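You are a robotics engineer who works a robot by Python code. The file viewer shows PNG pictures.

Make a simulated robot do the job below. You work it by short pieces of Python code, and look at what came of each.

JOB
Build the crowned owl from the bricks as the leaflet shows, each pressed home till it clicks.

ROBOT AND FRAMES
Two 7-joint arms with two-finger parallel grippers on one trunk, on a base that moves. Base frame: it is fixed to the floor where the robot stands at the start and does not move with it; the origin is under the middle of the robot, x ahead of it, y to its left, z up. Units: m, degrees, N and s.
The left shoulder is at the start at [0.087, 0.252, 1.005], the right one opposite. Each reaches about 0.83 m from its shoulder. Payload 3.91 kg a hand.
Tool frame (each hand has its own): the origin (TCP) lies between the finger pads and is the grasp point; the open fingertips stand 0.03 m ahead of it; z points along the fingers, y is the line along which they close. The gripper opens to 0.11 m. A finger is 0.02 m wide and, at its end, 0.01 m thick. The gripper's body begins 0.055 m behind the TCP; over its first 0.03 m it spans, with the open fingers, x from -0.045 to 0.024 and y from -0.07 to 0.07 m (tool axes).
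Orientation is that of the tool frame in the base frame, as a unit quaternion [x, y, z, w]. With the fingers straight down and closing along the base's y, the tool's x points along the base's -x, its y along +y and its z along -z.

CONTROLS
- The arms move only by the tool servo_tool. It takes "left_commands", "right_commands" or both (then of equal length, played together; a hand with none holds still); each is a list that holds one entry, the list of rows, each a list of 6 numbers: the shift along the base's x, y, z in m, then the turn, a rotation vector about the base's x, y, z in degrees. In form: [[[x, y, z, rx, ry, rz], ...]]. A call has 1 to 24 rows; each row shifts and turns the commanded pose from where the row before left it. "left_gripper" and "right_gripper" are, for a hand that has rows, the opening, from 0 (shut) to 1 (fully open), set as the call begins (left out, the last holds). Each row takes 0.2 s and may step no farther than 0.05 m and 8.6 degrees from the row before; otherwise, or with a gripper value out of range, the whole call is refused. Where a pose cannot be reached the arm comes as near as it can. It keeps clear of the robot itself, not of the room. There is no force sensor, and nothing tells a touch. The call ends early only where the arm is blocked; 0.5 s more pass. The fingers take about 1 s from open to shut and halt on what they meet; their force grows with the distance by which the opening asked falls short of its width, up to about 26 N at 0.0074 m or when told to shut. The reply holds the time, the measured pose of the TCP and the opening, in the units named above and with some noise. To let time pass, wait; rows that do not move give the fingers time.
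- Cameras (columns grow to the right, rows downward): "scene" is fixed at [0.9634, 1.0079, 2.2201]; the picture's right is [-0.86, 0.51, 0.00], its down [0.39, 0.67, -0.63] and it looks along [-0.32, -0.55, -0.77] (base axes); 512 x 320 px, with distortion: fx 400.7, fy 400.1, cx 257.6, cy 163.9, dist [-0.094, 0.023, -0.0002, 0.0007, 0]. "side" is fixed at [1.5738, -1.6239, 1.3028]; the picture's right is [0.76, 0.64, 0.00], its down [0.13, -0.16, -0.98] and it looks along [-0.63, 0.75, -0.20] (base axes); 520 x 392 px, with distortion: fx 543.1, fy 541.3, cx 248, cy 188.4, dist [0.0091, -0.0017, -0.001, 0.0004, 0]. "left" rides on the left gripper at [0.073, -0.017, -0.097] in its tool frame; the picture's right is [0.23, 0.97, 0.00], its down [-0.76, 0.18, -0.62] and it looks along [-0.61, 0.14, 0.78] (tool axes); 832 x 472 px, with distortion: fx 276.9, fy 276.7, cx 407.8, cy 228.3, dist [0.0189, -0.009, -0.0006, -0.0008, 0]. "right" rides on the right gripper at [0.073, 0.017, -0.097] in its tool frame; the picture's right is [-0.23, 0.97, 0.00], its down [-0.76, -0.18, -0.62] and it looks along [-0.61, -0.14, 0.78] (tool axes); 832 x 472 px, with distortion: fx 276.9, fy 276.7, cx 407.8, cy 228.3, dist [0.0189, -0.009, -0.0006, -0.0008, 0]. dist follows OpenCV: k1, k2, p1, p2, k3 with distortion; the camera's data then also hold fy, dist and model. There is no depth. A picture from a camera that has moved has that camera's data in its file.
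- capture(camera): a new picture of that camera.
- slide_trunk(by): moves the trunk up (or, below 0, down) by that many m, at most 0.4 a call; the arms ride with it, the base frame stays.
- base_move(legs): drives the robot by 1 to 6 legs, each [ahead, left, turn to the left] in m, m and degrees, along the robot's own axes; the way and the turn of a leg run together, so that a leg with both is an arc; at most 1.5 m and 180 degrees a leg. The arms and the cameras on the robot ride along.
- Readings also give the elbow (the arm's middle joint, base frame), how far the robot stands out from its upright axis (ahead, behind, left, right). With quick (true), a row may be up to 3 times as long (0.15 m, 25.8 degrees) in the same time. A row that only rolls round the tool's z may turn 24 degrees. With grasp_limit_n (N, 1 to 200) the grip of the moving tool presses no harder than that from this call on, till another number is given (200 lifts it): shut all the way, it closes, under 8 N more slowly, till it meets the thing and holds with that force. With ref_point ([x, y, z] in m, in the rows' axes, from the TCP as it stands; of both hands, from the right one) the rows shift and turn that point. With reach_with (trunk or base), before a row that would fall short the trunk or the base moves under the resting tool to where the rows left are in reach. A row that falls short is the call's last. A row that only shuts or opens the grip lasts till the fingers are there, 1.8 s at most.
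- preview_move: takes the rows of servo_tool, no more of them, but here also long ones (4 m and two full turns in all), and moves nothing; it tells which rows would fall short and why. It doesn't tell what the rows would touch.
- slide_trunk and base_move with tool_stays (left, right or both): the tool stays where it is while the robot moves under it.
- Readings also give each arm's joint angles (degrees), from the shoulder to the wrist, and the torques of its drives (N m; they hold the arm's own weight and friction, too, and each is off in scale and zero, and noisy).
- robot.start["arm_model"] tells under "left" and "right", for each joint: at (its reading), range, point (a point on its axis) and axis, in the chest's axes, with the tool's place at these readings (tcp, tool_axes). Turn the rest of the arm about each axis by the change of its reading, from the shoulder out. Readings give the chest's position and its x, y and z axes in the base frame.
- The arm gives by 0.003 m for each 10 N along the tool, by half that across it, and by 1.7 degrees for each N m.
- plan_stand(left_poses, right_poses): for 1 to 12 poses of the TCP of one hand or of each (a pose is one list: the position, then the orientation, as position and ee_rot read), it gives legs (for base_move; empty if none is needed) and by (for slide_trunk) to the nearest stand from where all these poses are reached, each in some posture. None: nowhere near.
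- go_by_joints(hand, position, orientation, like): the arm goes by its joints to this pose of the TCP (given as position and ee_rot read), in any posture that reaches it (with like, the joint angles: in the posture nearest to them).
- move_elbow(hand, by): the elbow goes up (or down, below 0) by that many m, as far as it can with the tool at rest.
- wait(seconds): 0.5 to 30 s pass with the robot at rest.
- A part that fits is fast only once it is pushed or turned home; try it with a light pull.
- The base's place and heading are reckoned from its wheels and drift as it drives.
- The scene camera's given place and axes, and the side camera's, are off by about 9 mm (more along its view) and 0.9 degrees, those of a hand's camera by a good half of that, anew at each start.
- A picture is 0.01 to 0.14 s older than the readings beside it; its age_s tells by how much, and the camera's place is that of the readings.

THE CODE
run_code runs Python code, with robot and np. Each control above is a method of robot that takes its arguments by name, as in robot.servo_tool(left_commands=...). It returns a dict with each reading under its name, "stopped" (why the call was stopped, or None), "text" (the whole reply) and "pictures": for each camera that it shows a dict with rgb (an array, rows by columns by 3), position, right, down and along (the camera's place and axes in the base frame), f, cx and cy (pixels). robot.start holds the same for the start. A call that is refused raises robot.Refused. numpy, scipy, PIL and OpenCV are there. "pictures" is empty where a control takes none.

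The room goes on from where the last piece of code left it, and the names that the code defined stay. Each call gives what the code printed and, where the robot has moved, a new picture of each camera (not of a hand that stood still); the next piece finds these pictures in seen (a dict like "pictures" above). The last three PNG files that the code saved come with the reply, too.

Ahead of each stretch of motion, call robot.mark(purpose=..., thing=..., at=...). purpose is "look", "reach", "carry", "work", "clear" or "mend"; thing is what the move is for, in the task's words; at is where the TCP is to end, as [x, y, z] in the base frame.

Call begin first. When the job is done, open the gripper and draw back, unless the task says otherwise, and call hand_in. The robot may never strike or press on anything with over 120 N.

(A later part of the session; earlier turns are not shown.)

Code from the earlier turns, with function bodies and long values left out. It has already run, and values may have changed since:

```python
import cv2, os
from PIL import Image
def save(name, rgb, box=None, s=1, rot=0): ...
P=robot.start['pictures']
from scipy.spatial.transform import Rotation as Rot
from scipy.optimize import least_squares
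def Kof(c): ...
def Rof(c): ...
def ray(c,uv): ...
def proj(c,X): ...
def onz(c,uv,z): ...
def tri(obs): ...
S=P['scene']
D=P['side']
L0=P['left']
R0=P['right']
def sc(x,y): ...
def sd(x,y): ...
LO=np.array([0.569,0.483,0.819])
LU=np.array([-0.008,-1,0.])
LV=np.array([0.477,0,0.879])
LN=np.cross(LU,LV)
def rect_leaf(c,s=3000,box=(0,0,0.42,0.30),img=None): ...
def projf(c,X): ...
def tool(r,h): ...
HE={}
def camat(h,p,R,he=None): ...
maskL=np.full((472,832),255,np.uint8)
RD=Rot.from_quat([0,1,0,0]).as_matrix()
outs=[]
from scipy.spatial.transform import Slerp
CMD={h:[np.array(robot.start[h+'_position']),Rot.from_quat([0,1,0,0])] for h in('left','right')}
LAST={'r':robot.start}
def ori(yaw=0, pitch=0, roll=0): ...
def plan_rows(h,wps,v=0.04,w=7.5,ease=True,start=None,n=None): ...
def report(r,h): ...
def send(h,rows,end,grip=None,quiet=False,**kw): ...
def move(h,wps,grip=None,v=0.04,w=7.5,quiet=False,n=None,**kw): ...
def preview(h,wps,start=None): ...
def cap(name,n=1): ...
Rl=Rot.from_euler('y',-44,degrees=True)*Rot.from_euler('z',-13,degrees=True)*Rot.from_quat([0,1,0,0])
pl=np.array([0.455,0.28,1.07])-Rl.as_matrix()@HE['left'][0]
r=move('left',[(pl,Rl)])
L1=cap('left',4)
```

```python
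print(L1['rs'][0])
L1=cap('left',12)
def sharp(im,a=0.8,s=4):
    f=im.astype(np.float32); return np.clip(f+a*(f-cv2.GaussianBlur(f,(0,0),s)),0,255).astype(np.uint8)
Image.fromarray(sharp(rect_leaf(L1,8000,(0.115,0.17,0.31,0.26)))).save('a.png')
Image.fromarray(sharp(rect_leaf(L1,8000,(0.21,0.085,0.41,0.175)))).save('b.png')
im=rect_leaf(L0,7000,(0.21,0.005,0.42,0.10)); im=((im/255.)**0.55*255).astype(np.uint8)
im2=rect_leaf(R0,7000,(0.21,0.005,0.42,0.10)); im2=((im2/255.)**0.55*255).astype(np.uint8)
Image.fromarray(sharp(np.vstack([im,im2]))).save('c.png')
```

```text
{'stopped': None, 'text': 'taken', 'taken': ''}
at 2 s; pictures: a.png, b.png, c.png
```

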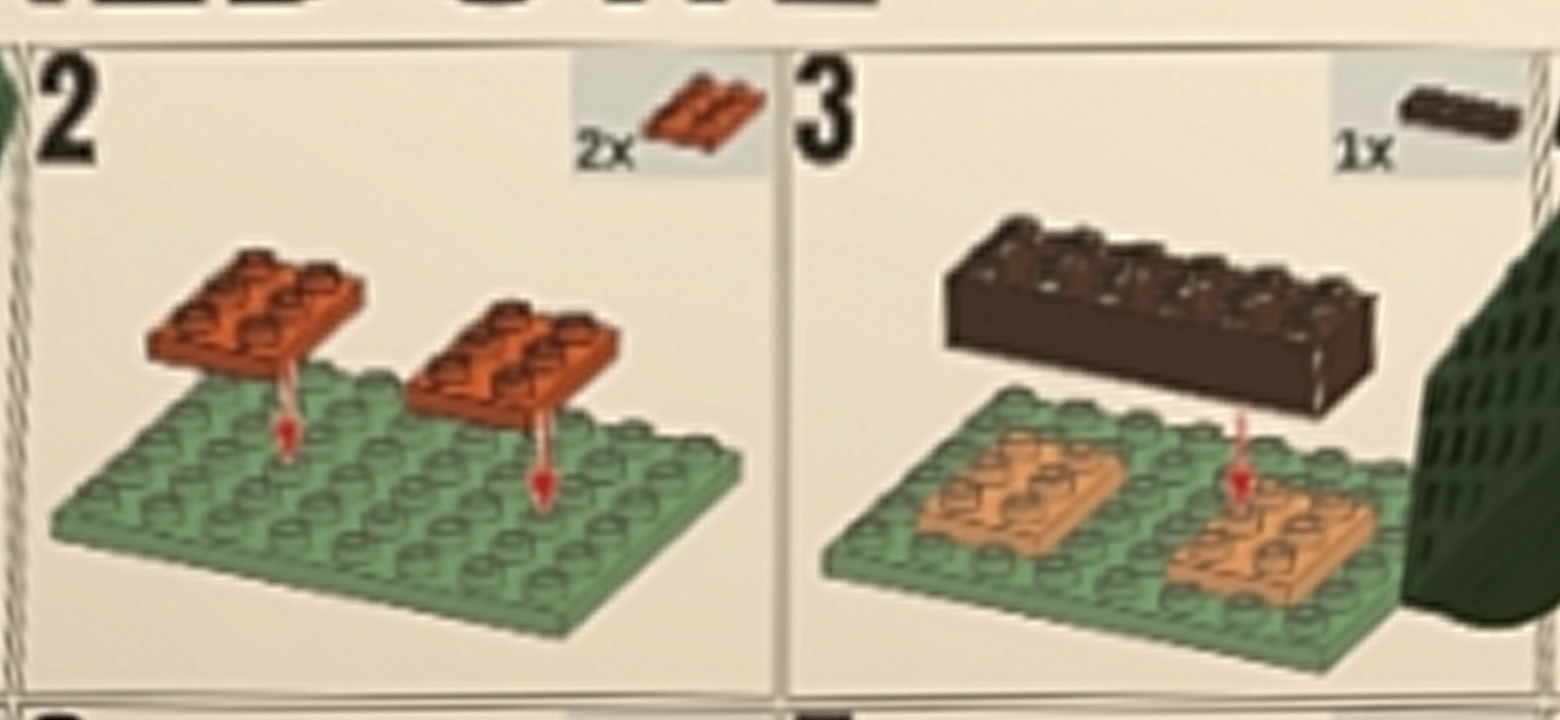

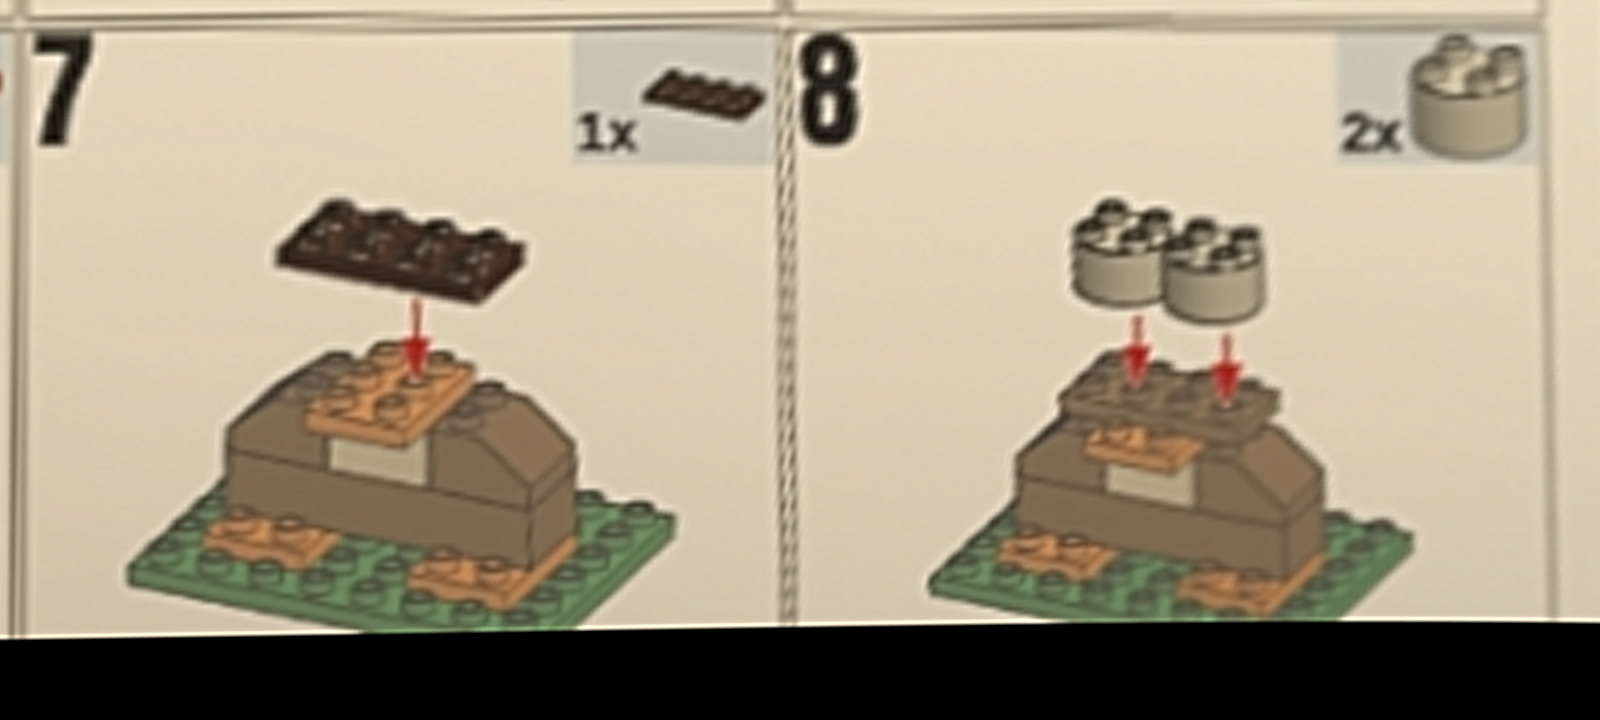

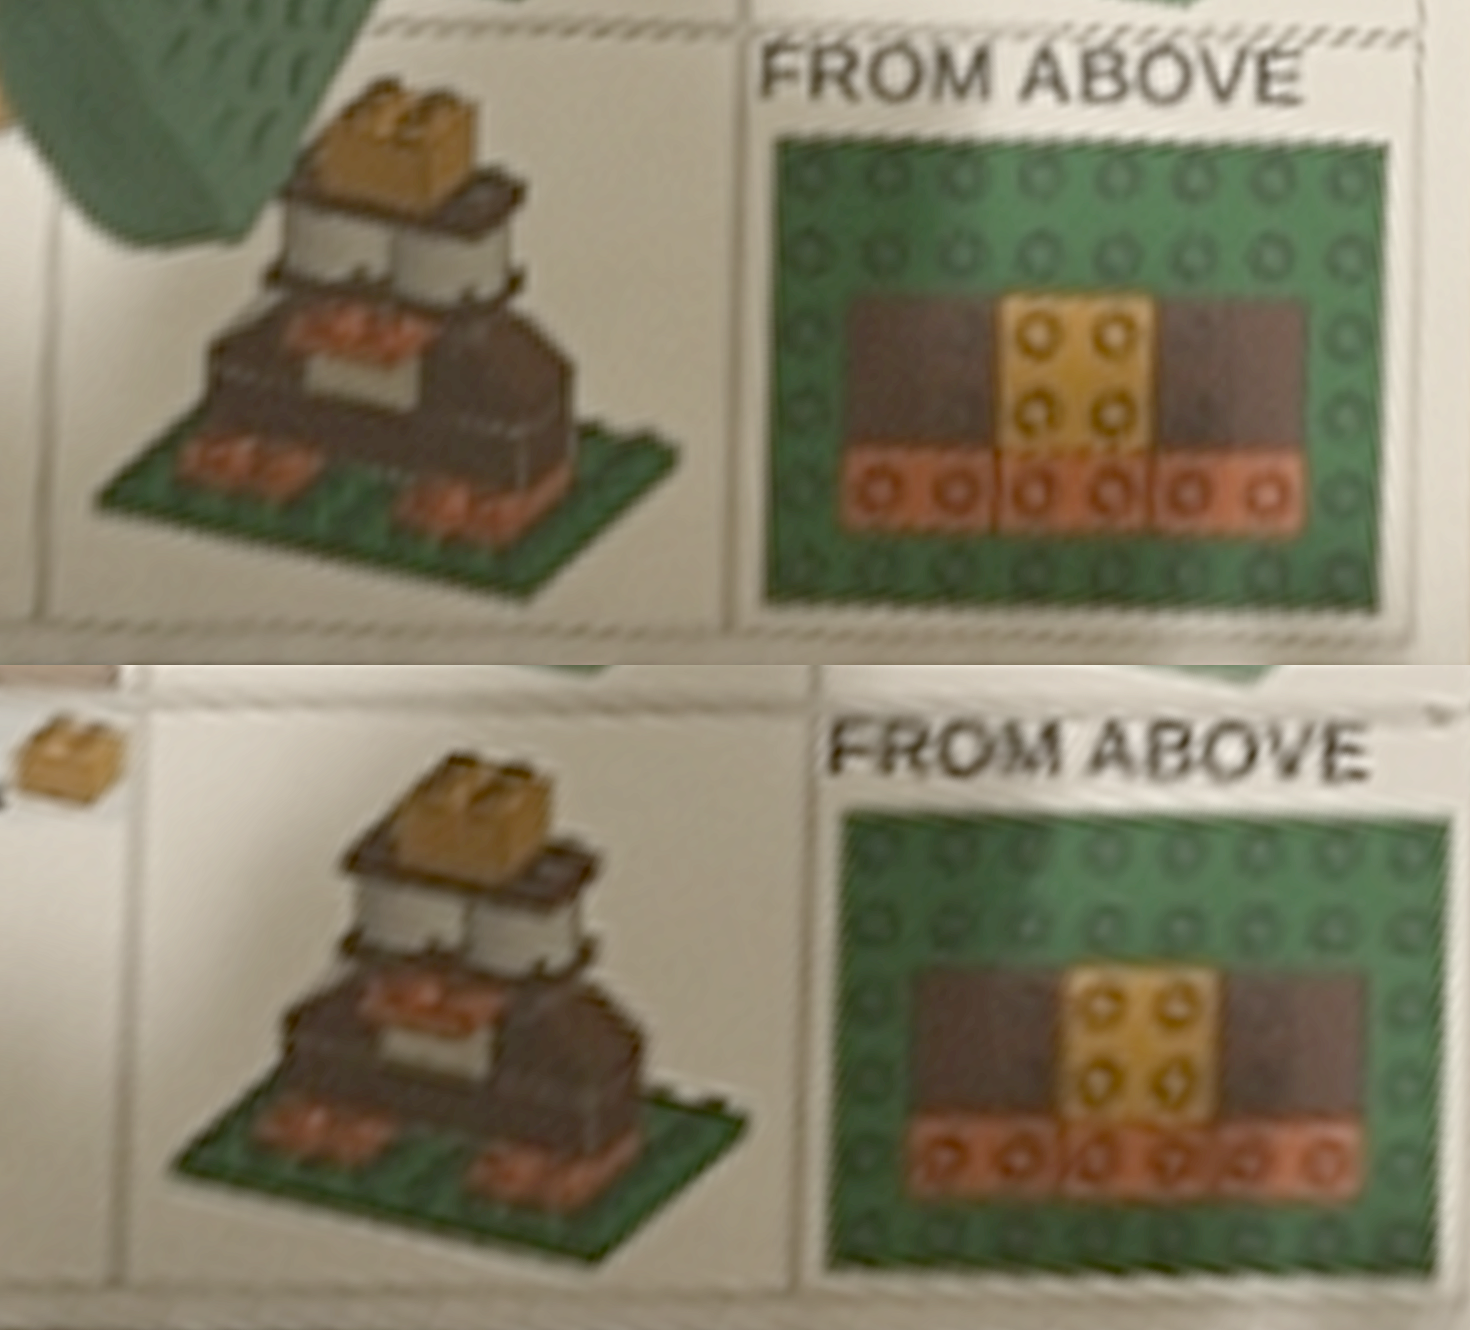

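```python
def cap(name,n=1):
    cs=[robot.capture(camera=name)['pictures'][name] for i in range(n)]
    c=dict(cs[-1]); c['rgb']=np.clip(np.mean([q['rgb'].astype(np.float32) for q in cs],0)+.5,0,255).astype(np.uint8)
    for k in('position','right','down','along'): c[k]=np.mean([q[k] for q in cs],0)
    c['sd']=np.std([np.r_[q['position'],q['along']] for q in cs],0); c['name']=name
    return c
R1=cap('right',8); print(R1['sd']*1000,R1['position'],R1['along'])
S1=cap('scene',12); D1=cap('side',12)
def ortho(c,z,box,s=2500):
    # top view: up = +x, left = +y
    xs=np.arange(box[1],box[0],-1/s); ys=np.arange(box[3],box[2],-1/s)
    Y,X=np.meshgrid(ys,xs); uv=projf(c,np.c_[X.ravel(),Y.ravel(),np.full(X.size,z)]).reshape(X.shape+(2,)).astype(np.float32)
    return cv2.remap(c['rgb'],uv[...,0],uv[...,1],cv2.INTER_CUBIC)
def grid(im,box,s,step=0.05):
    im=im.copy()
    for x in np.arange(np.ceil(box[0]/step)*step,box[1],step):
        v=int((box[1]-x)*s); cv2.line(im,(0,v),(12,v),(255,255,0),1); cv2.putText(im,'%.2f'%x,(14,v+4),0,0.4,(255,255,0),1)
    for y in np.arange(np.ceil(box[2]/step)*step,box[3],step):
        u=int((box[3]-y)*s); cv2.line(im,(u,0),(u,12),(255,255,0),1); cv2.putText(im,'%.2f'%y,(u-16,24),0,0.4,(255,255,0),1)
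    return im
box=(0.38,1.0,-0.45,0.12)
Image.fromarray(grid(sharp(ortho(S1,0.828,box,2000)),box,2000)).save('a.png')
Image.fromarray(grid(ortho(R1,0.824,box,2000),box,2000)).save('b.png')
save('c.png',sharp(D1['rgb'],0.7,1),(275,195,450,280),9)
q=lambda yaw:ori(yaw).as_quat().tolist()
for pts in ([(0.51,-0.03,0.85,0),(0.51,-0.03,0.85,90),(0.51,-0.03,0.97,90),(0.92,-0.15,0.85,0),(0.88,0.0,0.85,0),(0.86,-0.33,0.85,0)],[(0.51,-0.03,0.85,0),(0.71,-0.25,0.85,0)],[(0.8,-0.15,0.85,0)]):
    r=robot.plan_stand(right_poses=[[x,y,z]+q(a) for x,y,z,a in pts]); print(r['text'])
```

```text
[0. 0. 0. 0. 0. 0.] [ 0.2927 -0.2132  1.2256] [ 0.6074 -0.1401 -0.7819]
legs: [[0.075, -0.15, 0.0], [0.0, 0.0, 60.0]]
by: -0.1
legs: [[0.075, 0.0, 0.0], [0.0, 0.0, 15.0]]
by: 0.0
legs: [[0.075, 0.0, 0.0], [0.0, 0.0, 30.0]]
by: 0.0
at 2 s; pictures: scene, side, a.png, b.png, c.png
```

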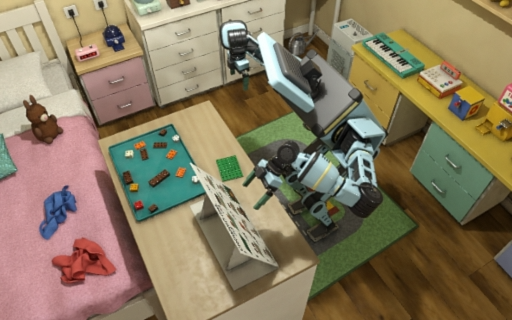

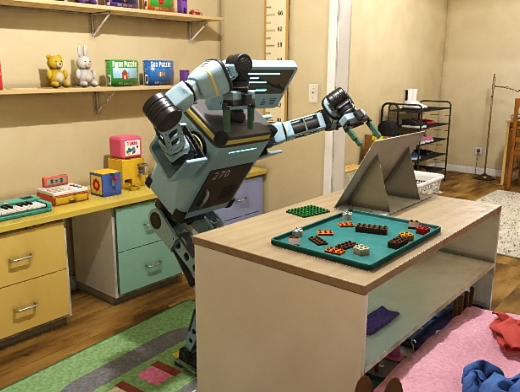

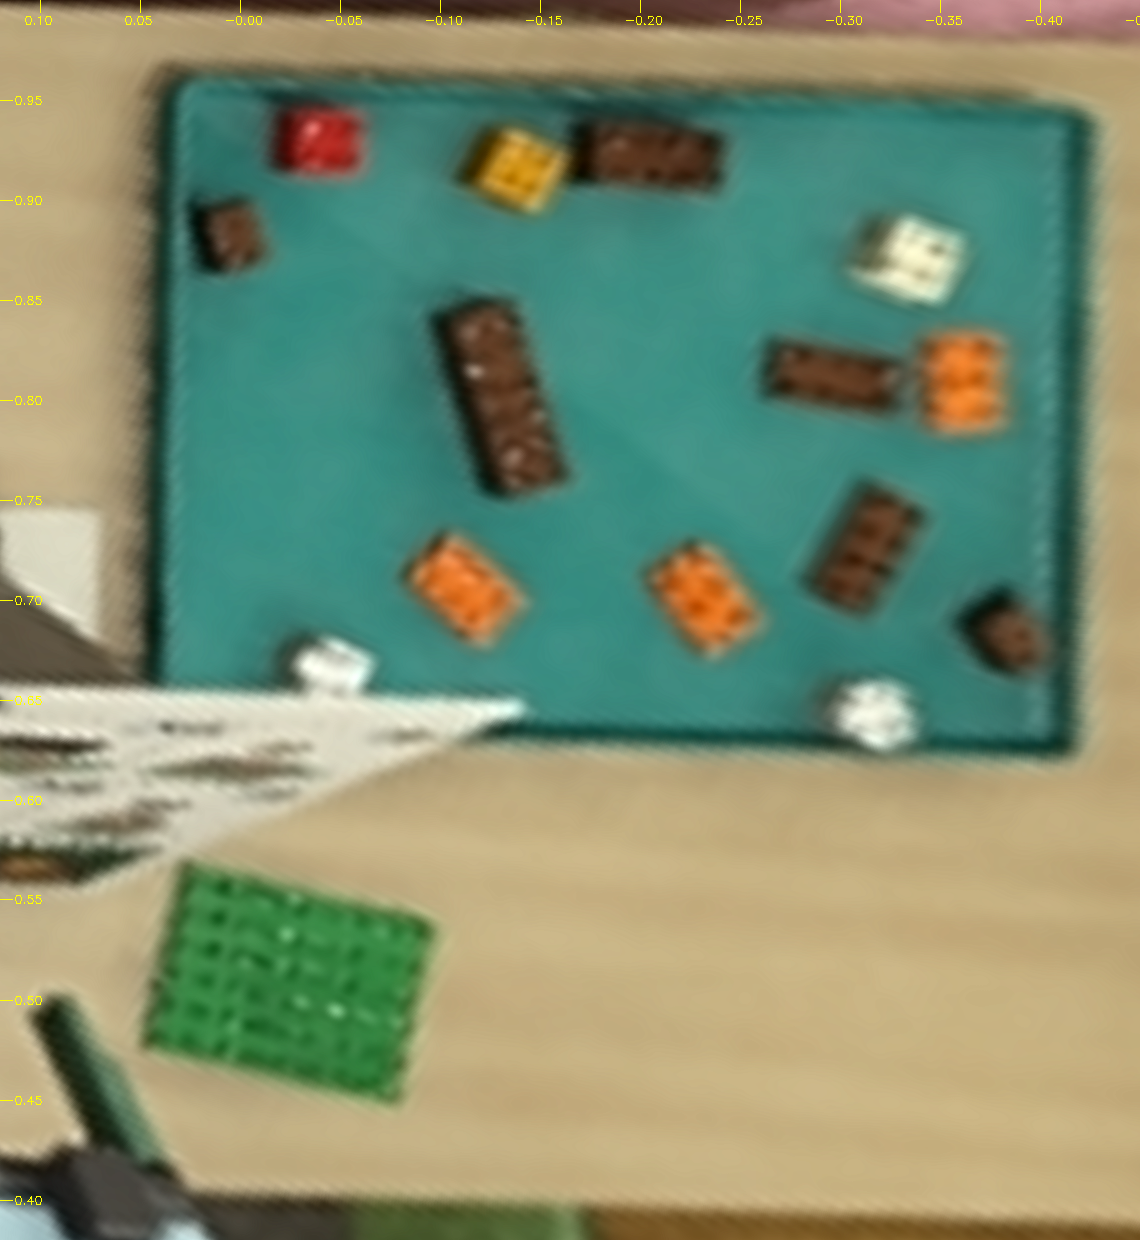

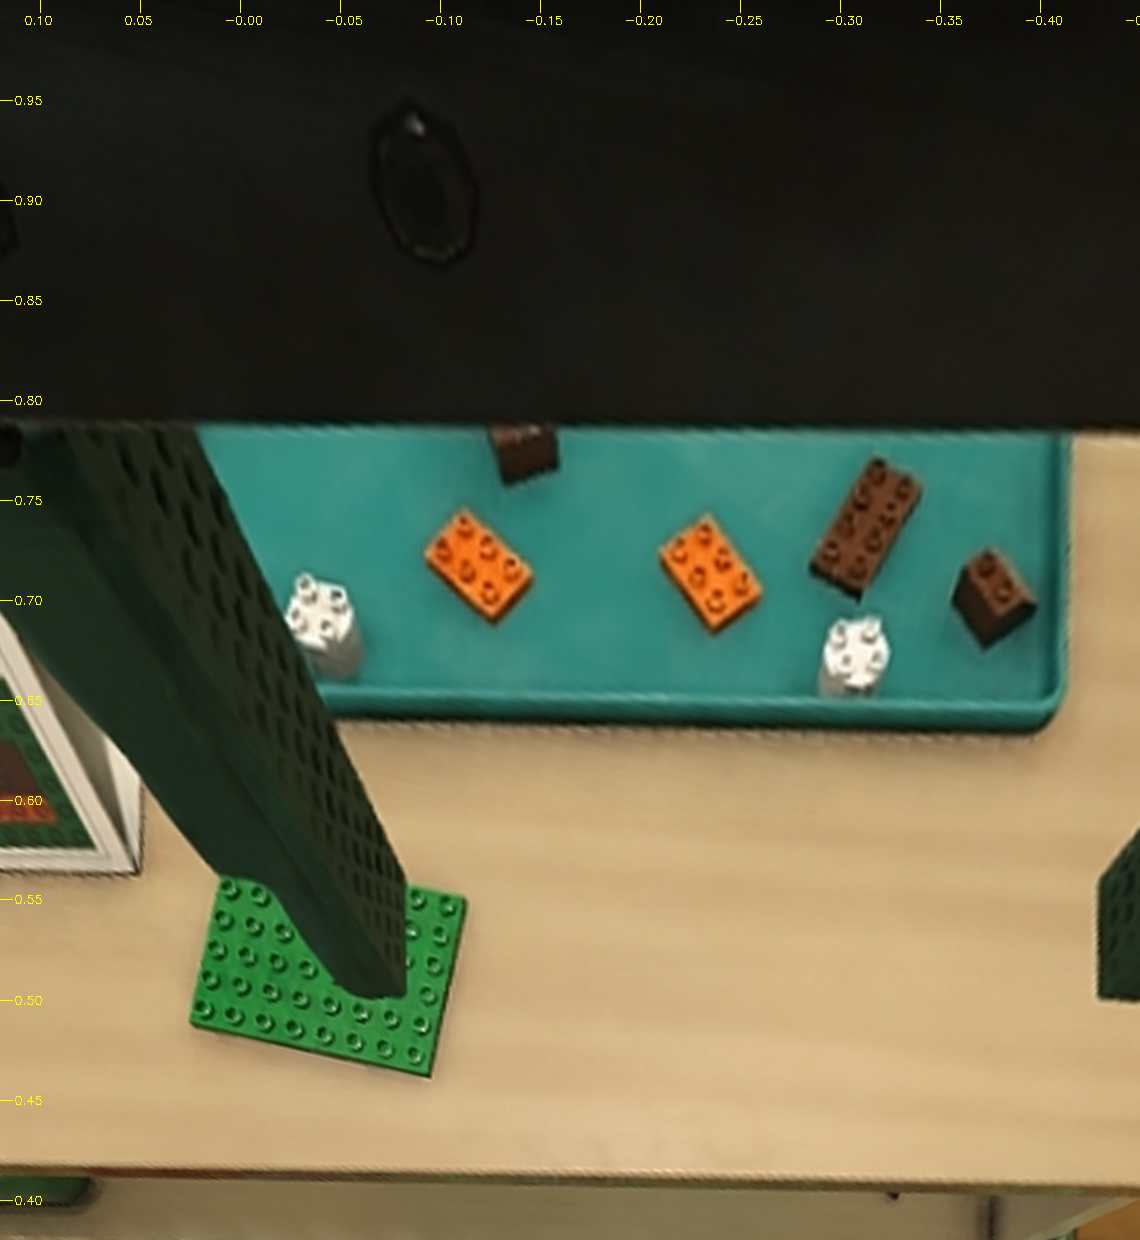

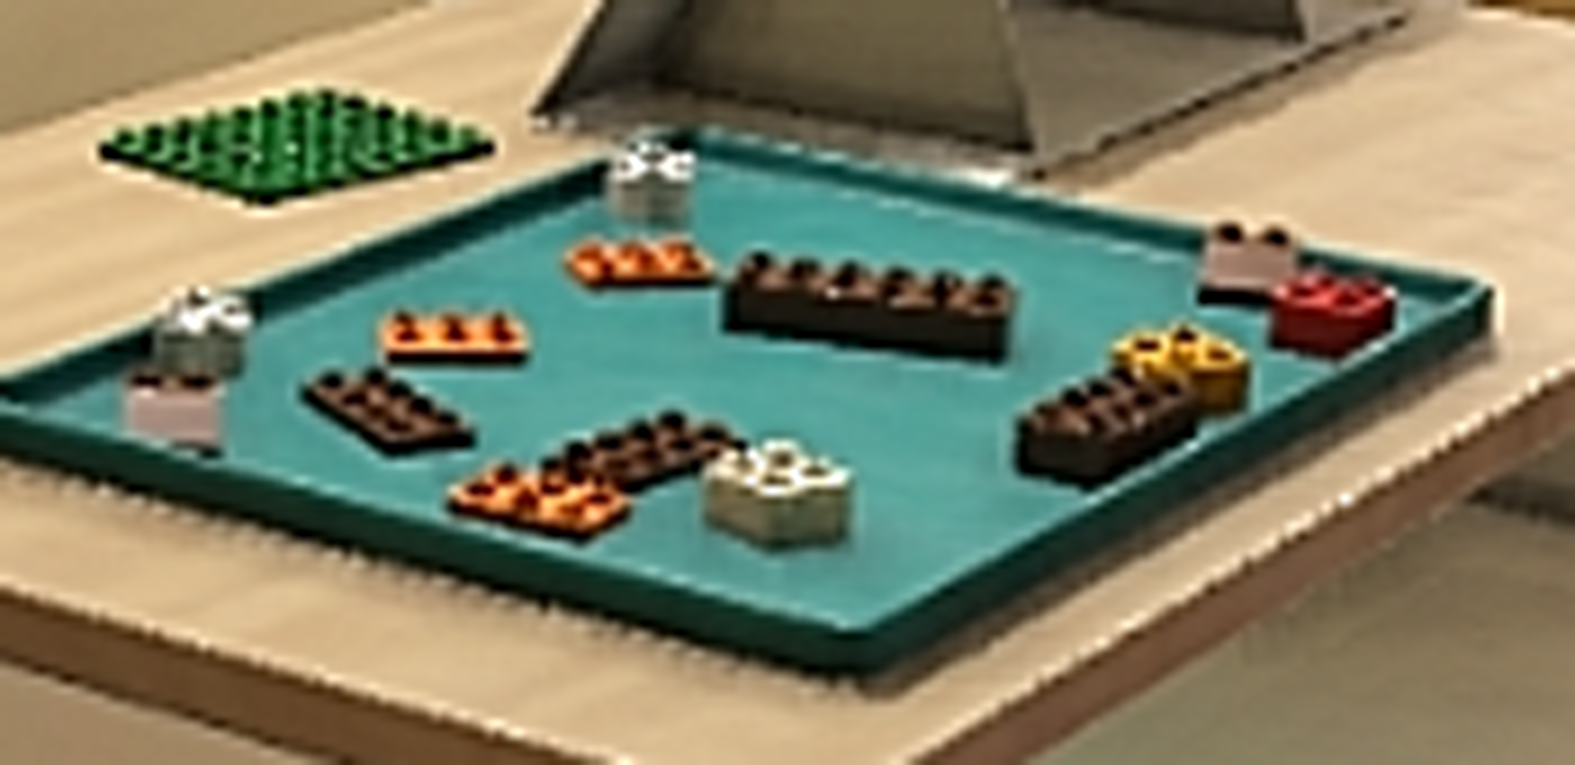

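```python
a=robot.capture(camera='right')['pictures']['right']['rgb'].astype(float); b=robot.capture(camera='right')['pictures']['right']['rgb'].astype(float)
print('frame diff',np.std(a-b))
box=(-0.9,0.6,-0.8,0.8)
im=ortho(S1,0.05,box,700); im=((im/255.)**0.7*255).astype(np.uint8)
Image.fromarray(grid(im,box,700,0.1)).save('a.png')
im=((D1['rgb']/255.)**0.7*255).astype(np.uint8).copy()
for x in np.arange(-0.3,0.45,0.1):
    for z in (0.0,0.4,0.8,1.2):
        u,v=projf(D1,[x,0,z])[0]; cv2.circle(im,(int(round(u)),int(round(v))),1,(255,0,0),-1)
save('b.png',im,(100,30,400,392),3.5)
for pts in ([(0.89,0.008,0.855,-70)],[(0.92,-0.135,0.855,0)],[(0.877,-0.33,0.855,0)],[(0.98,-0.135,0.855,0)],[(1.02,-0.135,0.855,0)],[(0.95,-0.135,0.855,0)]):
    r=robot.plan_stand(right_poses=[[x,y,z]+q(a) for x,y,z,a in pts]); print(pts,r['text'])
for pt in [(0.70,-0.25,0.855),(0.74,-0.25,0.855),(0.78,-0.25,0.855),(0.85,-0.25,0.855)]:
    preview('right',[(pt,ori(0))])
```

```text
frame diff 1.5419912532224787
[(0.89, 0.008, 0.855, -70)] legs: [[0.075, 0.0, 0.0], [0.0, 0.0, 60.0]]
by: 0.0
[(0.92, -0.135, 0.855, 0)] legs: [[0.075, -0.075, 0.0], [0.0, 0.0, 60.0]]
by: 0.0
[(0.877, -0.33, 0.855, 0)] legs: [[0.075, -0.225, 0.0], [0.0, 0.0, 60.0]]
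by: 0.0
[(0.98, -0.135, 0.855, 0)] legs: None
by: None
[(1.02, -0.135, 0.855, 0)] legs: None
by: None
[(0.95, -0.135, 0.855, 0)] legs: None
by: None
every row is in reach
right hand would fall short: row 11 (row 11: joint 7 at its end (1 is at the shoulder); short by 0.014 m and 0.0 degrees; the last pose is in reach with the trunk moved by -0.1 m; with reach_with the robot looks for a place from which the rows are in reach)
right hand would fall short: row 11, 12 (row 11: joint 7 at its end (1 is at the shoulder); short by 0.024 m and 0.0 degrees; no clear posture reaches the last pose from here; it does with the base 0.1 m ahead and 0.0 to the left; with reach_with the robot looks for a place from which the rows are in reach)
right hand would fall short: row 10, 11, 12, 13 (row 10: joint 7 at its end (1 is at the shoulder); short by 0.021 m and 0.0 degrees; no clear posture reaches the last pose from here; it does with the base 0.2 m ahead and 0.0 to the left; with reach_with the robot looks for a place from which the rows are in reach)
at 2 s; pictures: scene, side, a.png, b.png
```

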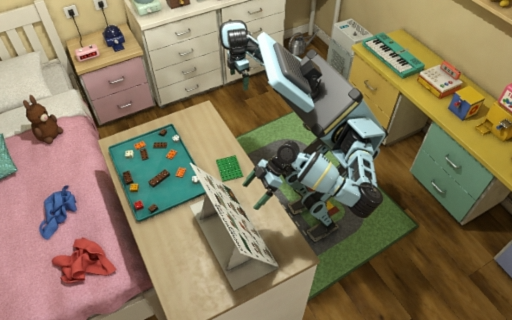

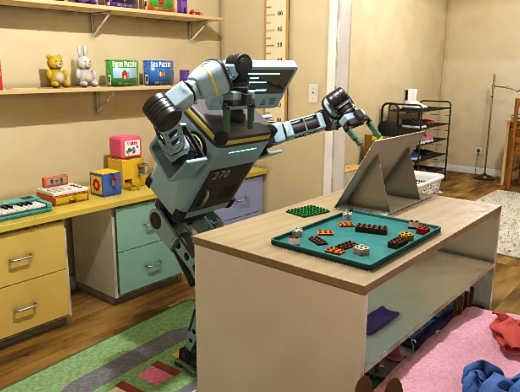

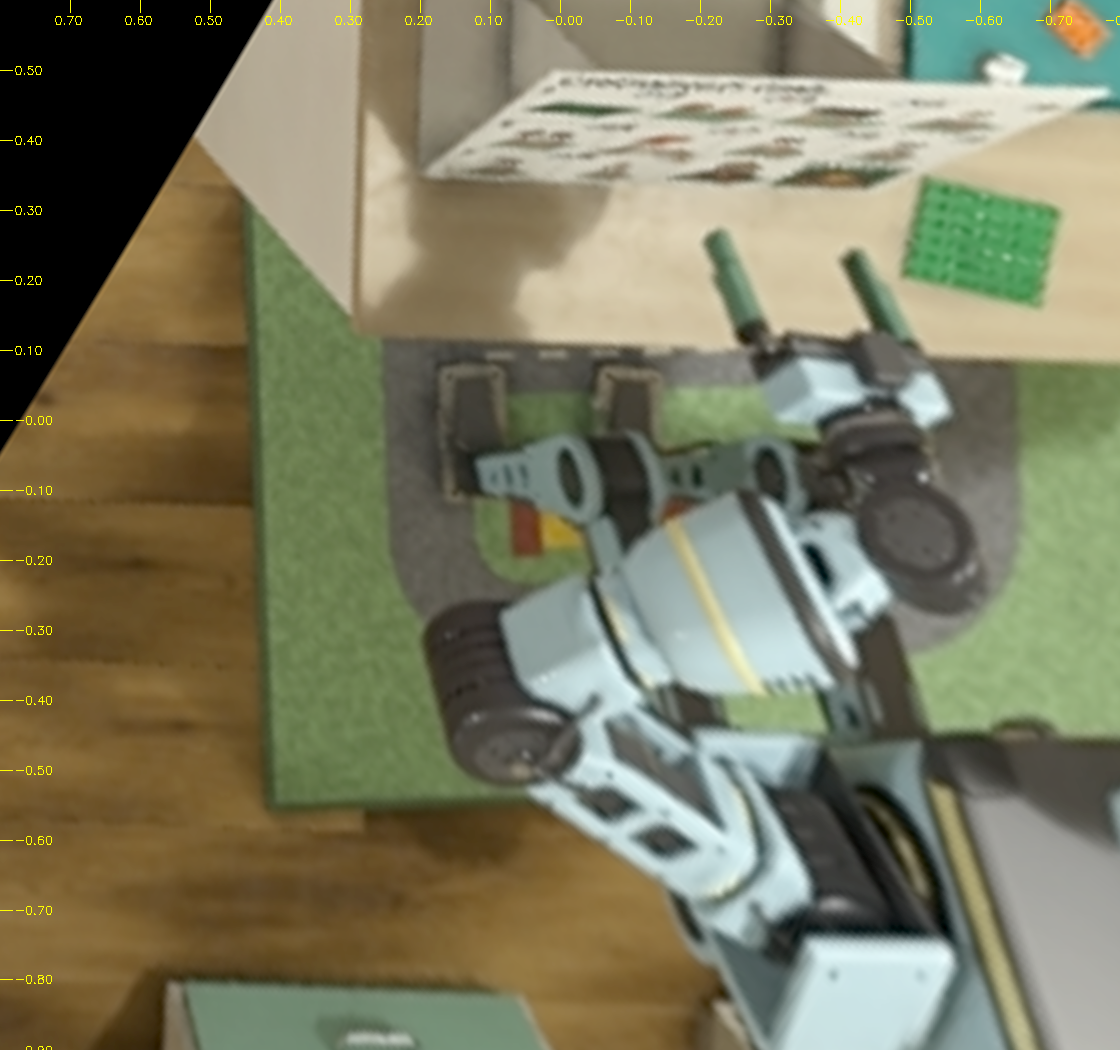

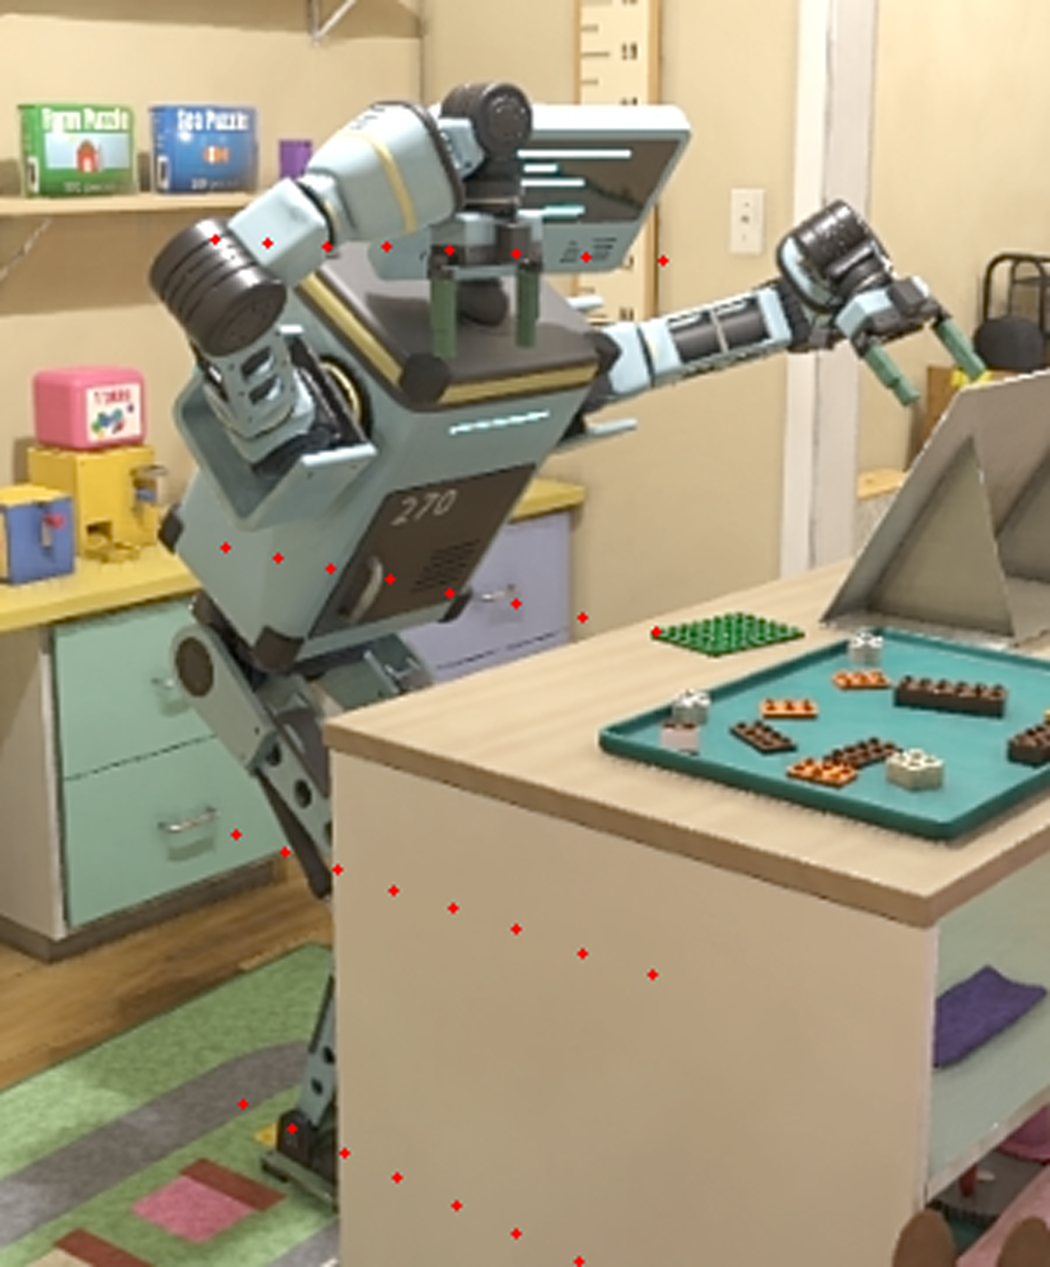

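```python
AM=robot.start['arm_model']
def fk(h,qd):
    m=AM[h]; R=np.eye(3); t=np.zeros(3); pts=[];axs=[]
    for i in range(7):
        a=np.array(m['axis'][i]); a=a/np.linalg.norm(a); p=np.array(m['point'][i])
        pts.append(R@p+t); axs.append(R@a)
        Ri=Rot.from_rotvec(a*np.radians(qd[i]-m['at'][i])).as_matrix()
        t=t+R@(p-Ri@p); R=R@Ri
    return R@np.array(m['tcp'])+t, R@np.array(m['tool_axes']).T, np.array(pts),np.array(axs)
def chest(r): return np.array(r['chest position']),np.array(r['chest axes']).T
def fkw(h,qd,ch):
    p,R,pts,axs=fk(h,qd); c,C=ch; return c+C@p,C@R,pts@C.T+c,axs@C.T
r=LAST['r']; print(fkw('left',r['left_joint angles'],chest(r))[0],r['left_position'])
def ik(h,p,R,ch,q0,wq=0.0003):
    lo,hi=np.array(AM[h]['range']).T; q0=np.clip(q0,lo+1,hi-1)
    def f(qd):
        pp,RR,_,_=fkw(h,qd,ch)
        return np.r_[(pp-p)*100,Rot.from_matrix(RR@R.T).as_rotvec()*20,wq*(qd-q0)]
    s=least_squares(f,q0,bounds=(lo,hi)); return s.x,np.linalg.norm(s.fun[:3])*10,np.degrees(np.linalg.norm(s.fun[3:6])/20)
def stand_ch(x,y,th):
    c,C=chest(robot.start); Rz=Rot.from_euler('z',th,degrees=True).as_matrix(); return Rz@c+[x,y,0],Rz@C
tasks=[('A',0.715,-0.115,0.855,45),('footL',0.51,-0.007,0.855,-10),('B',0.712,-0.235,0.855,34),('footR',0.50,-0.07,0.855,-10),('2x6',0.808,-0.128,0.86,15),('p',0.513,-0.04,0.865,80),('cream',0.877,-0.33,0.86,-20),('p',0.513,-0.04,0.885,-10),('s1',0.692,-0.375,0.86,-60),('p',0.508,-0.07,0.885,-100),('s2',0.89,0.008,0.86,-75),('p',0.52,-0.01,0.885,80),('C',0.818,-0.363,0.855,-90),('p',0.505,-0.04,0.9,-100),('Y',0.92,-0.135,0.86,-118),('Yup',0.92,-0.135,0.93,-118),('p',0.513,-0.04,0.97,-100)]
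for st in [(0.085,-0.22,60)]:
    ch=stand_ch(*st); qq=np.array(robot.start['right_joint angles'])
    print(st,'shoulder',fkw('right',qq,ch)[2][1])
    for n,x,y,z,a in tasks:
        best=None
        for q7 in (-120,0,120):
            q0=qq.copy(); q0[6]=q7
            s=ik('right',np.array([x,y,z]),ori(a).as_matrix(),ch,q0)
            if best is None or s[1]+s[2]<best[1]+best[2]-0.05: best=s
        print(n,a,best[0].round(0),round(best[1],1),round(best[2],1),'elbow',fkw('right',best[0],ch)[2][3].round(2))
```

```text
[0.5733 0.2799 1.0525] [0.5737, 0.2795, 1.0526]
(0.085, -0.22, 60) shoulder [ 0.3456 -0.271   1.0059]
A 45 [ 145.   90. -103.  113.  -87.   97. -142.] 0.0 0.0 elbow [ 0.65 -0.41  1.01]
footL -10 [ 143.   63. -102.  133.  -81.   87.  -42.] 0.0 0.0 elbow [ 0.68 -0.27  1.05]
B 34 [ 147.  111.  -98.  121.  -90.  105. -144.] 0.0 0.0 elbow [ 0.58 -0.5   0.97]
footR -10 [ 145.   74. -102.  144.  -81.   90.  -40.] 0.0 0.0 elbow [ 0.67 -0.33  1.04]
2x6 15 [ 145.   87. -103.   93.  -89.   96. -129.] 0.0 0.0 elbow [ 0.66 -0.39  1.02]
p 80 [ 143.   70.  -99.  137.  -80.   91. -133.] 0.0 0.0 elbow [ 0.68 -0.3   1.05]
cream -20 [  10.   73.   57.   78. -114.  115. -130.] 0.0 0.0 elbow [ 0.62 -0.45  0.93]
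p -10 [ 149.   69. -101.  137.  -76.   92.  -43.] 0.0 0.0 elbow [ 0.67 -0.3   1.06]
s1 -60 [150. 132. -89. 122. -94. 115. -72.] 0.0 0.0 elbow [ 0.48 -0.56  0.92]
p -100 [ 153.   74. -104.  142.  -75.   92.   47.] 0.0 0.0 elbow [ 0.67 -0.33  1.06]
s2 -75 [ 139.   54. -110.   46.  -78.   89.  -55.] 0.0 0.0 elbow [ 0.67 -0.21  1.05]
p 80 [ 144.   65.  -97.  131.  -78.   92. -134.] 0.0 0.0 elbow [ 0.68 -0.28  1.06]
C -90 [147. 115. -93.  93. -98. 106. -53.] 0.0 0.0 elbow [ 0.56 -0.52  0.96]
p -100 [ 157.   67. -106.  137.  -73.   90.   48.] 0.0 0.0 elbow [ 0.67 -0.3   1.08]
Y -118 [ 143.   73. -108.   57.  -85.   92.  -19.] 0.0 0.0 elbow [ 0.67 -0.32  1.04]
Yup -118 [ 151.   70. -107.   52.  -88.  101.  -21.] 0.0 0.0 elbow [ 0.67 -0.31  1.06]
p -100 [ 170.   65. -108.  130.  -62.   96.   44.] 0.0 0.0 elbow [ 0.66 -0.31  1.11]
at 2 s; pictures: none, as the robot has not moved
```

```python
for e in (2,10,20,30,40,50,120,130,135,140,144):
    qq=np.array(AM['right']['at']);qq[3]=e; pts=fk('right',qq)[2]; print(e,round(np.linalg.norm(pts[5]-pts[1]),4),end=' | ')
print()
for st in [(0.075,-0.235,60),(0.085,-0.245,60),(0.085,-0.265,65),(0.085,-0.29,70)]:
    ch=stand_ch(*st); qq=np.array([145,80,-102,110,-85,95,0.])
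    print(st,'shoulder',fkw('right',qq,ch)[2][1])
    for n,x,y,z,a in [tasks[i] for i in (3,6,8,9,10,14,16)]+[('W2',0.657,-0.307,0.86,0),('s1up',0.692,-0.375,0.93,-60),('s2up',0.89,0.008,0.92,-75)]:
        best=None
        for q7 in (0,-120,120):
            q0=qq.copy(); q0[6]=q7
            s=ik('right',np.array([x,y,z]),ori(a).as_matrix(),ch,q0)
            if best is None or s[1]+s[2]<best[1]+best[2]-0.05: best=s
        print('  ',n,a,best[0].round(0),round(best[1],1),round(best[2],1),'elbow',fkw('right',best[0],ch)[2][3].round(2))
```

```text
2 0.6409 | 10 0.6428 | 20 0.6407 | 30 0.6337 | 40 0.622 | 50 0.6055 | 120 0.3726 | 130 0.3257 | 135 0.3013 | 140 0.2763 | 144 0.256 | 
(0.075, -0.235, 60) shoulder [ 0.3356 -0.286   1.0059]
   footR -10 [ 143.   72. -100.  140.  -82.   90.  -42.] 0.0 0.0 elbow [ 0.67 -0.33  1.04]
   cream -20 [ 143.  100.  -95.   75.  -96.  101. -126.] 0.0 0.0 elbow [ 0.61 -0.48  0.99]
   s1 -60 [141. 130. -87. 121. -91. 108. -69.] 0.0 0.0 elbow [ 0.48 -0.58  0.96]
   p -100 [ 149.   72. -100.  138.  -76.   93.   46.] 0.0 0.0 elbow [ 0.66 -0.34  1.05]
   s2 -75 [ 134.   48. -101.   34.  -83.   92.  -59.] 0.0 0.0 elbow [ 0.65 -0.19  1.04]
   Y -118 [ 139.   69. -104.   50.  -86.   93.  -21.] 0.0 0.0 elbow [ 0.67 -0.31  1.03]
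   p -100 [158.  65. -97. 127. -65. 100.  44.] 0.0 0.0 elbow [ 0.66 -0.3   1.09]
   W2 0 [ 144.  124.  -91.  130.  -88.  108. -113.] 0.0 0.0 elbow [ 0.51 -0.56  0.95]
   s1up -60 [135. 126. -72. 117. -83. 115. -68.] 0.0 0.0 elbow [ 0.5  -0.58  0.99]
   s2up -75 [ 139.   44. -101.   27.  -84.   98.  -63.] 0.0 0.0 elbow [ 0.65 -0.17  1.06]
(0.085, -0.245, 60) shoulder [ 0.3456 -0.296   1.0059]
   footR -10 [ 142.   69. -100.  140.  -81.   89.  -40.] 0.0 0.0 elbow [ 0.68 -0.32  1.04]
   cream -20 [ 143.  101.  -95.   78.  -96.  101. -123.] 0.0 0.0 elbow [ 0.62 -0.49  0.99]
   s1 -60 [141. 130. -87. 123. -90. 108. -67.] 0.0 0.0 elbow [ 0.49 -0.59  0.96]
   p -100 [ 149.   69. -100.  138.  -76.   92.   48.] 0.0 0.0 elbow [ 0.67 -0.33  1.06]
   s2 -75 [ 134.   49. -101.   38.  -83.   92.  -56.] 0.0 0.0 elbow [ 0.67 -0.2   1.04]
   Y -118 [ 140.   70. -104.   54.  -86.   93.  -18.] 0.0 0.0 elbow [ 0.68 -0.33  1.03]
   p -100 [158.  62. -97. 126. -65.  99.  45.] 0.0 0.0 elbow [ 0.67 -0.3   1.1 ]
   W2 0 [ 145.  123.  -91.  132.  -88.  108. -110.] 0.0 0.0 elbow [ 0.53 -0.57  0.95]
   s1up -60 [135. 125. -72. 120. -82. 115. -65.] 0.0 0.0 elbow [ 0.51 -0.59  0.99]
   s2up -75 [ 140.   45. -101.   32.  -84.   98.  -59.] 0.0 0.0 elbow [ 0.66 -0.19  1.06]
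(0.085, -0.265, 65) shoulder [ 0.3491 -0.293   1.0059]
   footR -10 [ 143.   74. -100.  141.  -82.   91.  -39.] 0.0 0.0 elbow [ 0.68 -0.32  1.04]
   cream -20 [ 141.  106.  -91.   79.  -97.  102. -123.] 0.0 0.0 elbow [ 0.62 -0.49  0.99]
   s1 -60 [140. 135. -85. 124. -90. 108. -67.] 0.0 0.0 elbow [ 0.49 -0.59  0.95]
   p -100 [ 149.   74. -100.  139.  -76.   94.   49.] 0.0 0.0 elbow [ 0.68 -0.33  1.05]
   s2 -75 [ 135.   55. -102.   41.  -84.   92.  -55.] 0.0 0.0 elbow [ 0.67 -0.21  1.04]
   Y -118 [ 142.   76. -104.   56.  -88.   94.  -17.] 0.0 0.0 elbow [ 0.68 -0.33  1.03]
   p -100 [159.  67. -97. 127. -65. 101.  47.] 0.0 0.0 elbow [ 0.67 -0.29  1.09]
   W2 0 [ 144.  128.  -89.  133.  -88.  109. -110.] 0.0 0.0 elbow [ 0.53 -0.57  0.95]
   s1up -60 [134. 131. -71. 120. -81. 115. -65.] 0.0 0.0 elbow [ 0.51 -0.59  0.99]
   s2up -75 [ 141.   52. -102.   36.  -85.   98.  -57.] 0.0 0.0 elbow [ 0.66 -0.2   1.06]
(0.085, -0.29, 70) shoulder [ 0.3505 -0.2949  1.0059]
   footR -10 [ 144.   79. -101.  141.  -82.   92.  -38.] 0.0 0.0 elbow [ 0.68 -0.32  1.03]
   cream -20 [ 138.  111.  -88.   80.  -97.  103. -122.] 0.0 0.0 elbow [ 0.62 -0.49  0.99]
   s1 -60 [139. 140. -84. 124. -90. 109. -66.] 0.0 0.0 elbow [ 0.49 -0.59  0.95]
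   p -100 [ 149.   79. -100.  139.  -77.   95.   50.] 0.0 0.0 elbow [ 0.68 -0.32  1.04]
   s2 -75 [ 136.   60. -102.   41.  -84.   92.  -54.] 0.0 0.0 elbow [ 0.67 -0.21  1.04]
   Y -118 [ 144.   81. -104.   56.  -90.   95.  -17.] 0.0 0.0 elbow [ 0.68 -0.33  1.02]
   p -100 [159.  71. -96. 127. -66. 103.  49.] 0.0 0.0 elbow [ 0.68 -0.29  1.08]
   W2 0 [ 144.  133.  -87.  133.  -88.  110. -110.] 0.0 0.0 elbow [ 0.53 -0.57  0.94]
   s1up -60 [133. 136. -70. 121. -81. 115. -64.] 0.0 0.0 elbow [ 0.51 -0.59  0.99]
   s2up -75 [ 143.   57. -103.   36.  -86.   99.  -57.] 0.0 0.0 elbow [ 0.67 -0.2   1.06]
at 2 s; pictures: none, as the robot has not moved
```

```python
th=np.radians(60); d=np.array([0.09,-0.255]); 
v=Rot.from_euler('z',-th/2).as_matrix()[:2,:2]@d/(2*np.sin(th/2)/th); print(v)
Rz=Rot.from_euler('z',60,degrees=True)
endp=Rz.apply(LAST['r']['right_position'])+[0.09,-0.255,0]
robot.mark(purpose='reach',thing='the bricks in the tray and the base plate',at=endp.tolist())
r=robot.base_move(legs=[[float(v[0]),float(v[1]),60.0]]); LAST['r']=r
print(r['text'])
```

```text
[-0.0519 -0.2784]
time_s: 5.3
left_position: [0.1384, 0.3836, 1.0516]
left_ee_rot: [-0.368, 0.85, 0.223, 0.304]
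left_grip_width: 0.11
left_joint angles: [146.1, 57.6, -82.2, 113.9, -106.4, 84.1, -136.5]
left_joint torques: [12.76, -3.58, 6.93, -1.59, -0.56, -0.38, -0.09]
left_elbow: [-0.2147, 0.2452, 1.0787]
right_position: [0.4738, -0.0552, 1.1278]
right_ee_rot: [-0.496, 0.868, 0.0, 0.0]
right_grip_width: 0.1101
right_joint angles: [166.8, 48.6, -81.4, 109.5, -47.4, 115.0, -107.0]
right_joint torques: [10.63, -3.47, 5.11, -4.16, 0.03, 0.05, 0.02]
right_elbow: [0.6398, -0.2684, 1.1709]
trunk travel left (down, up): [-0.266, 0.248]
robot x, y, heading: [0.0916, -0.2513, 59.5]
stands out: [0.612, 0.32, 0.587, 0.551]
chest position: [0.1251, -0.1928, 1.0177]
chest axes: [[0.414, 0.7025, -0.579], [-0.8616, 0.5076, -0.0002], [0.2937, 0.4989, 0.8154]]
at 5 s; pictures: scene, right, left, side
```

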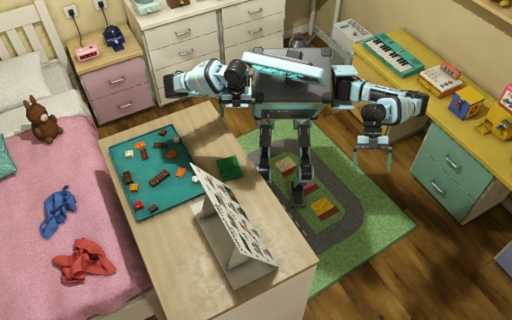

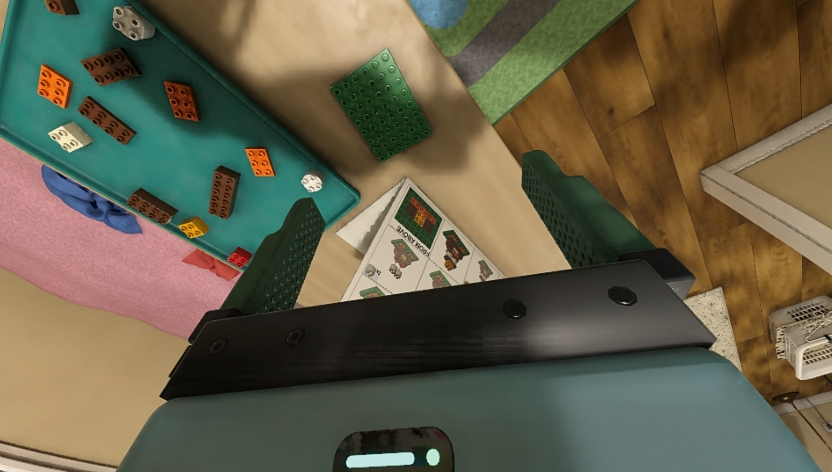

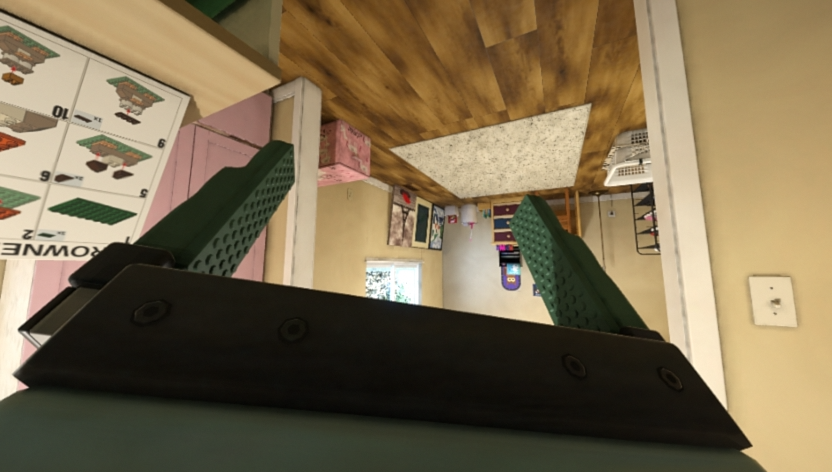

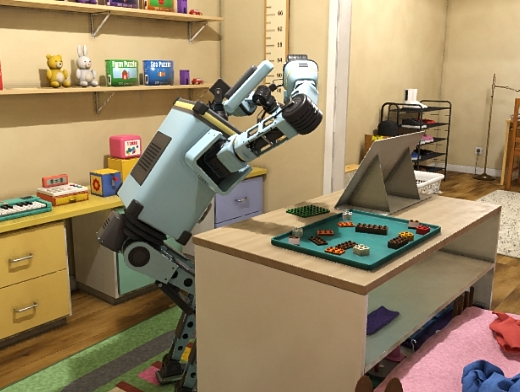

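```python
for h in('left','right'):
    p,R=tool(LAST['r'],h); CMD[h]=[p,Rot.from_matrix(R)]
CMD['right'][1]=ori(59.5)
V={}
def look(name,n=6):
    c=cap('right',n); r=LAST['r']; c['read']=tool(r,'right'); c['w']=r['right_grip_width']; c['q']=r['right_joint angles']; V[name]=c; return c
c=look('v0',8)
p,R=c['read']; print(R.T@(c['position']-p),R.T@Rof(c))
def gam(im,g=0.65): return ((im/255.)**g*255).astype(np.uint8)
box=(0.42,0.98,-0.43,0.08)
Image.fromarray(grid(gam(ortho(c,0.824,box,2400),0.8),box,2400)).save('a.png')
save('b.png',gam(c['rgb']),(220,30,450,200),7)
save('c.png',gam(c['rgb'],0.5),(220,130,680,320),3.5)
```

```text
[ 0.0723  0.0174 -0.0997] [[-0.2288 -0.7614 -0.6065]
 [ 0.9735 -0.1794 -0.1421]
 [-0.0006 -0.6229  0.7823]]
at 5 s; pictures: a.png, b.png, c.png
```

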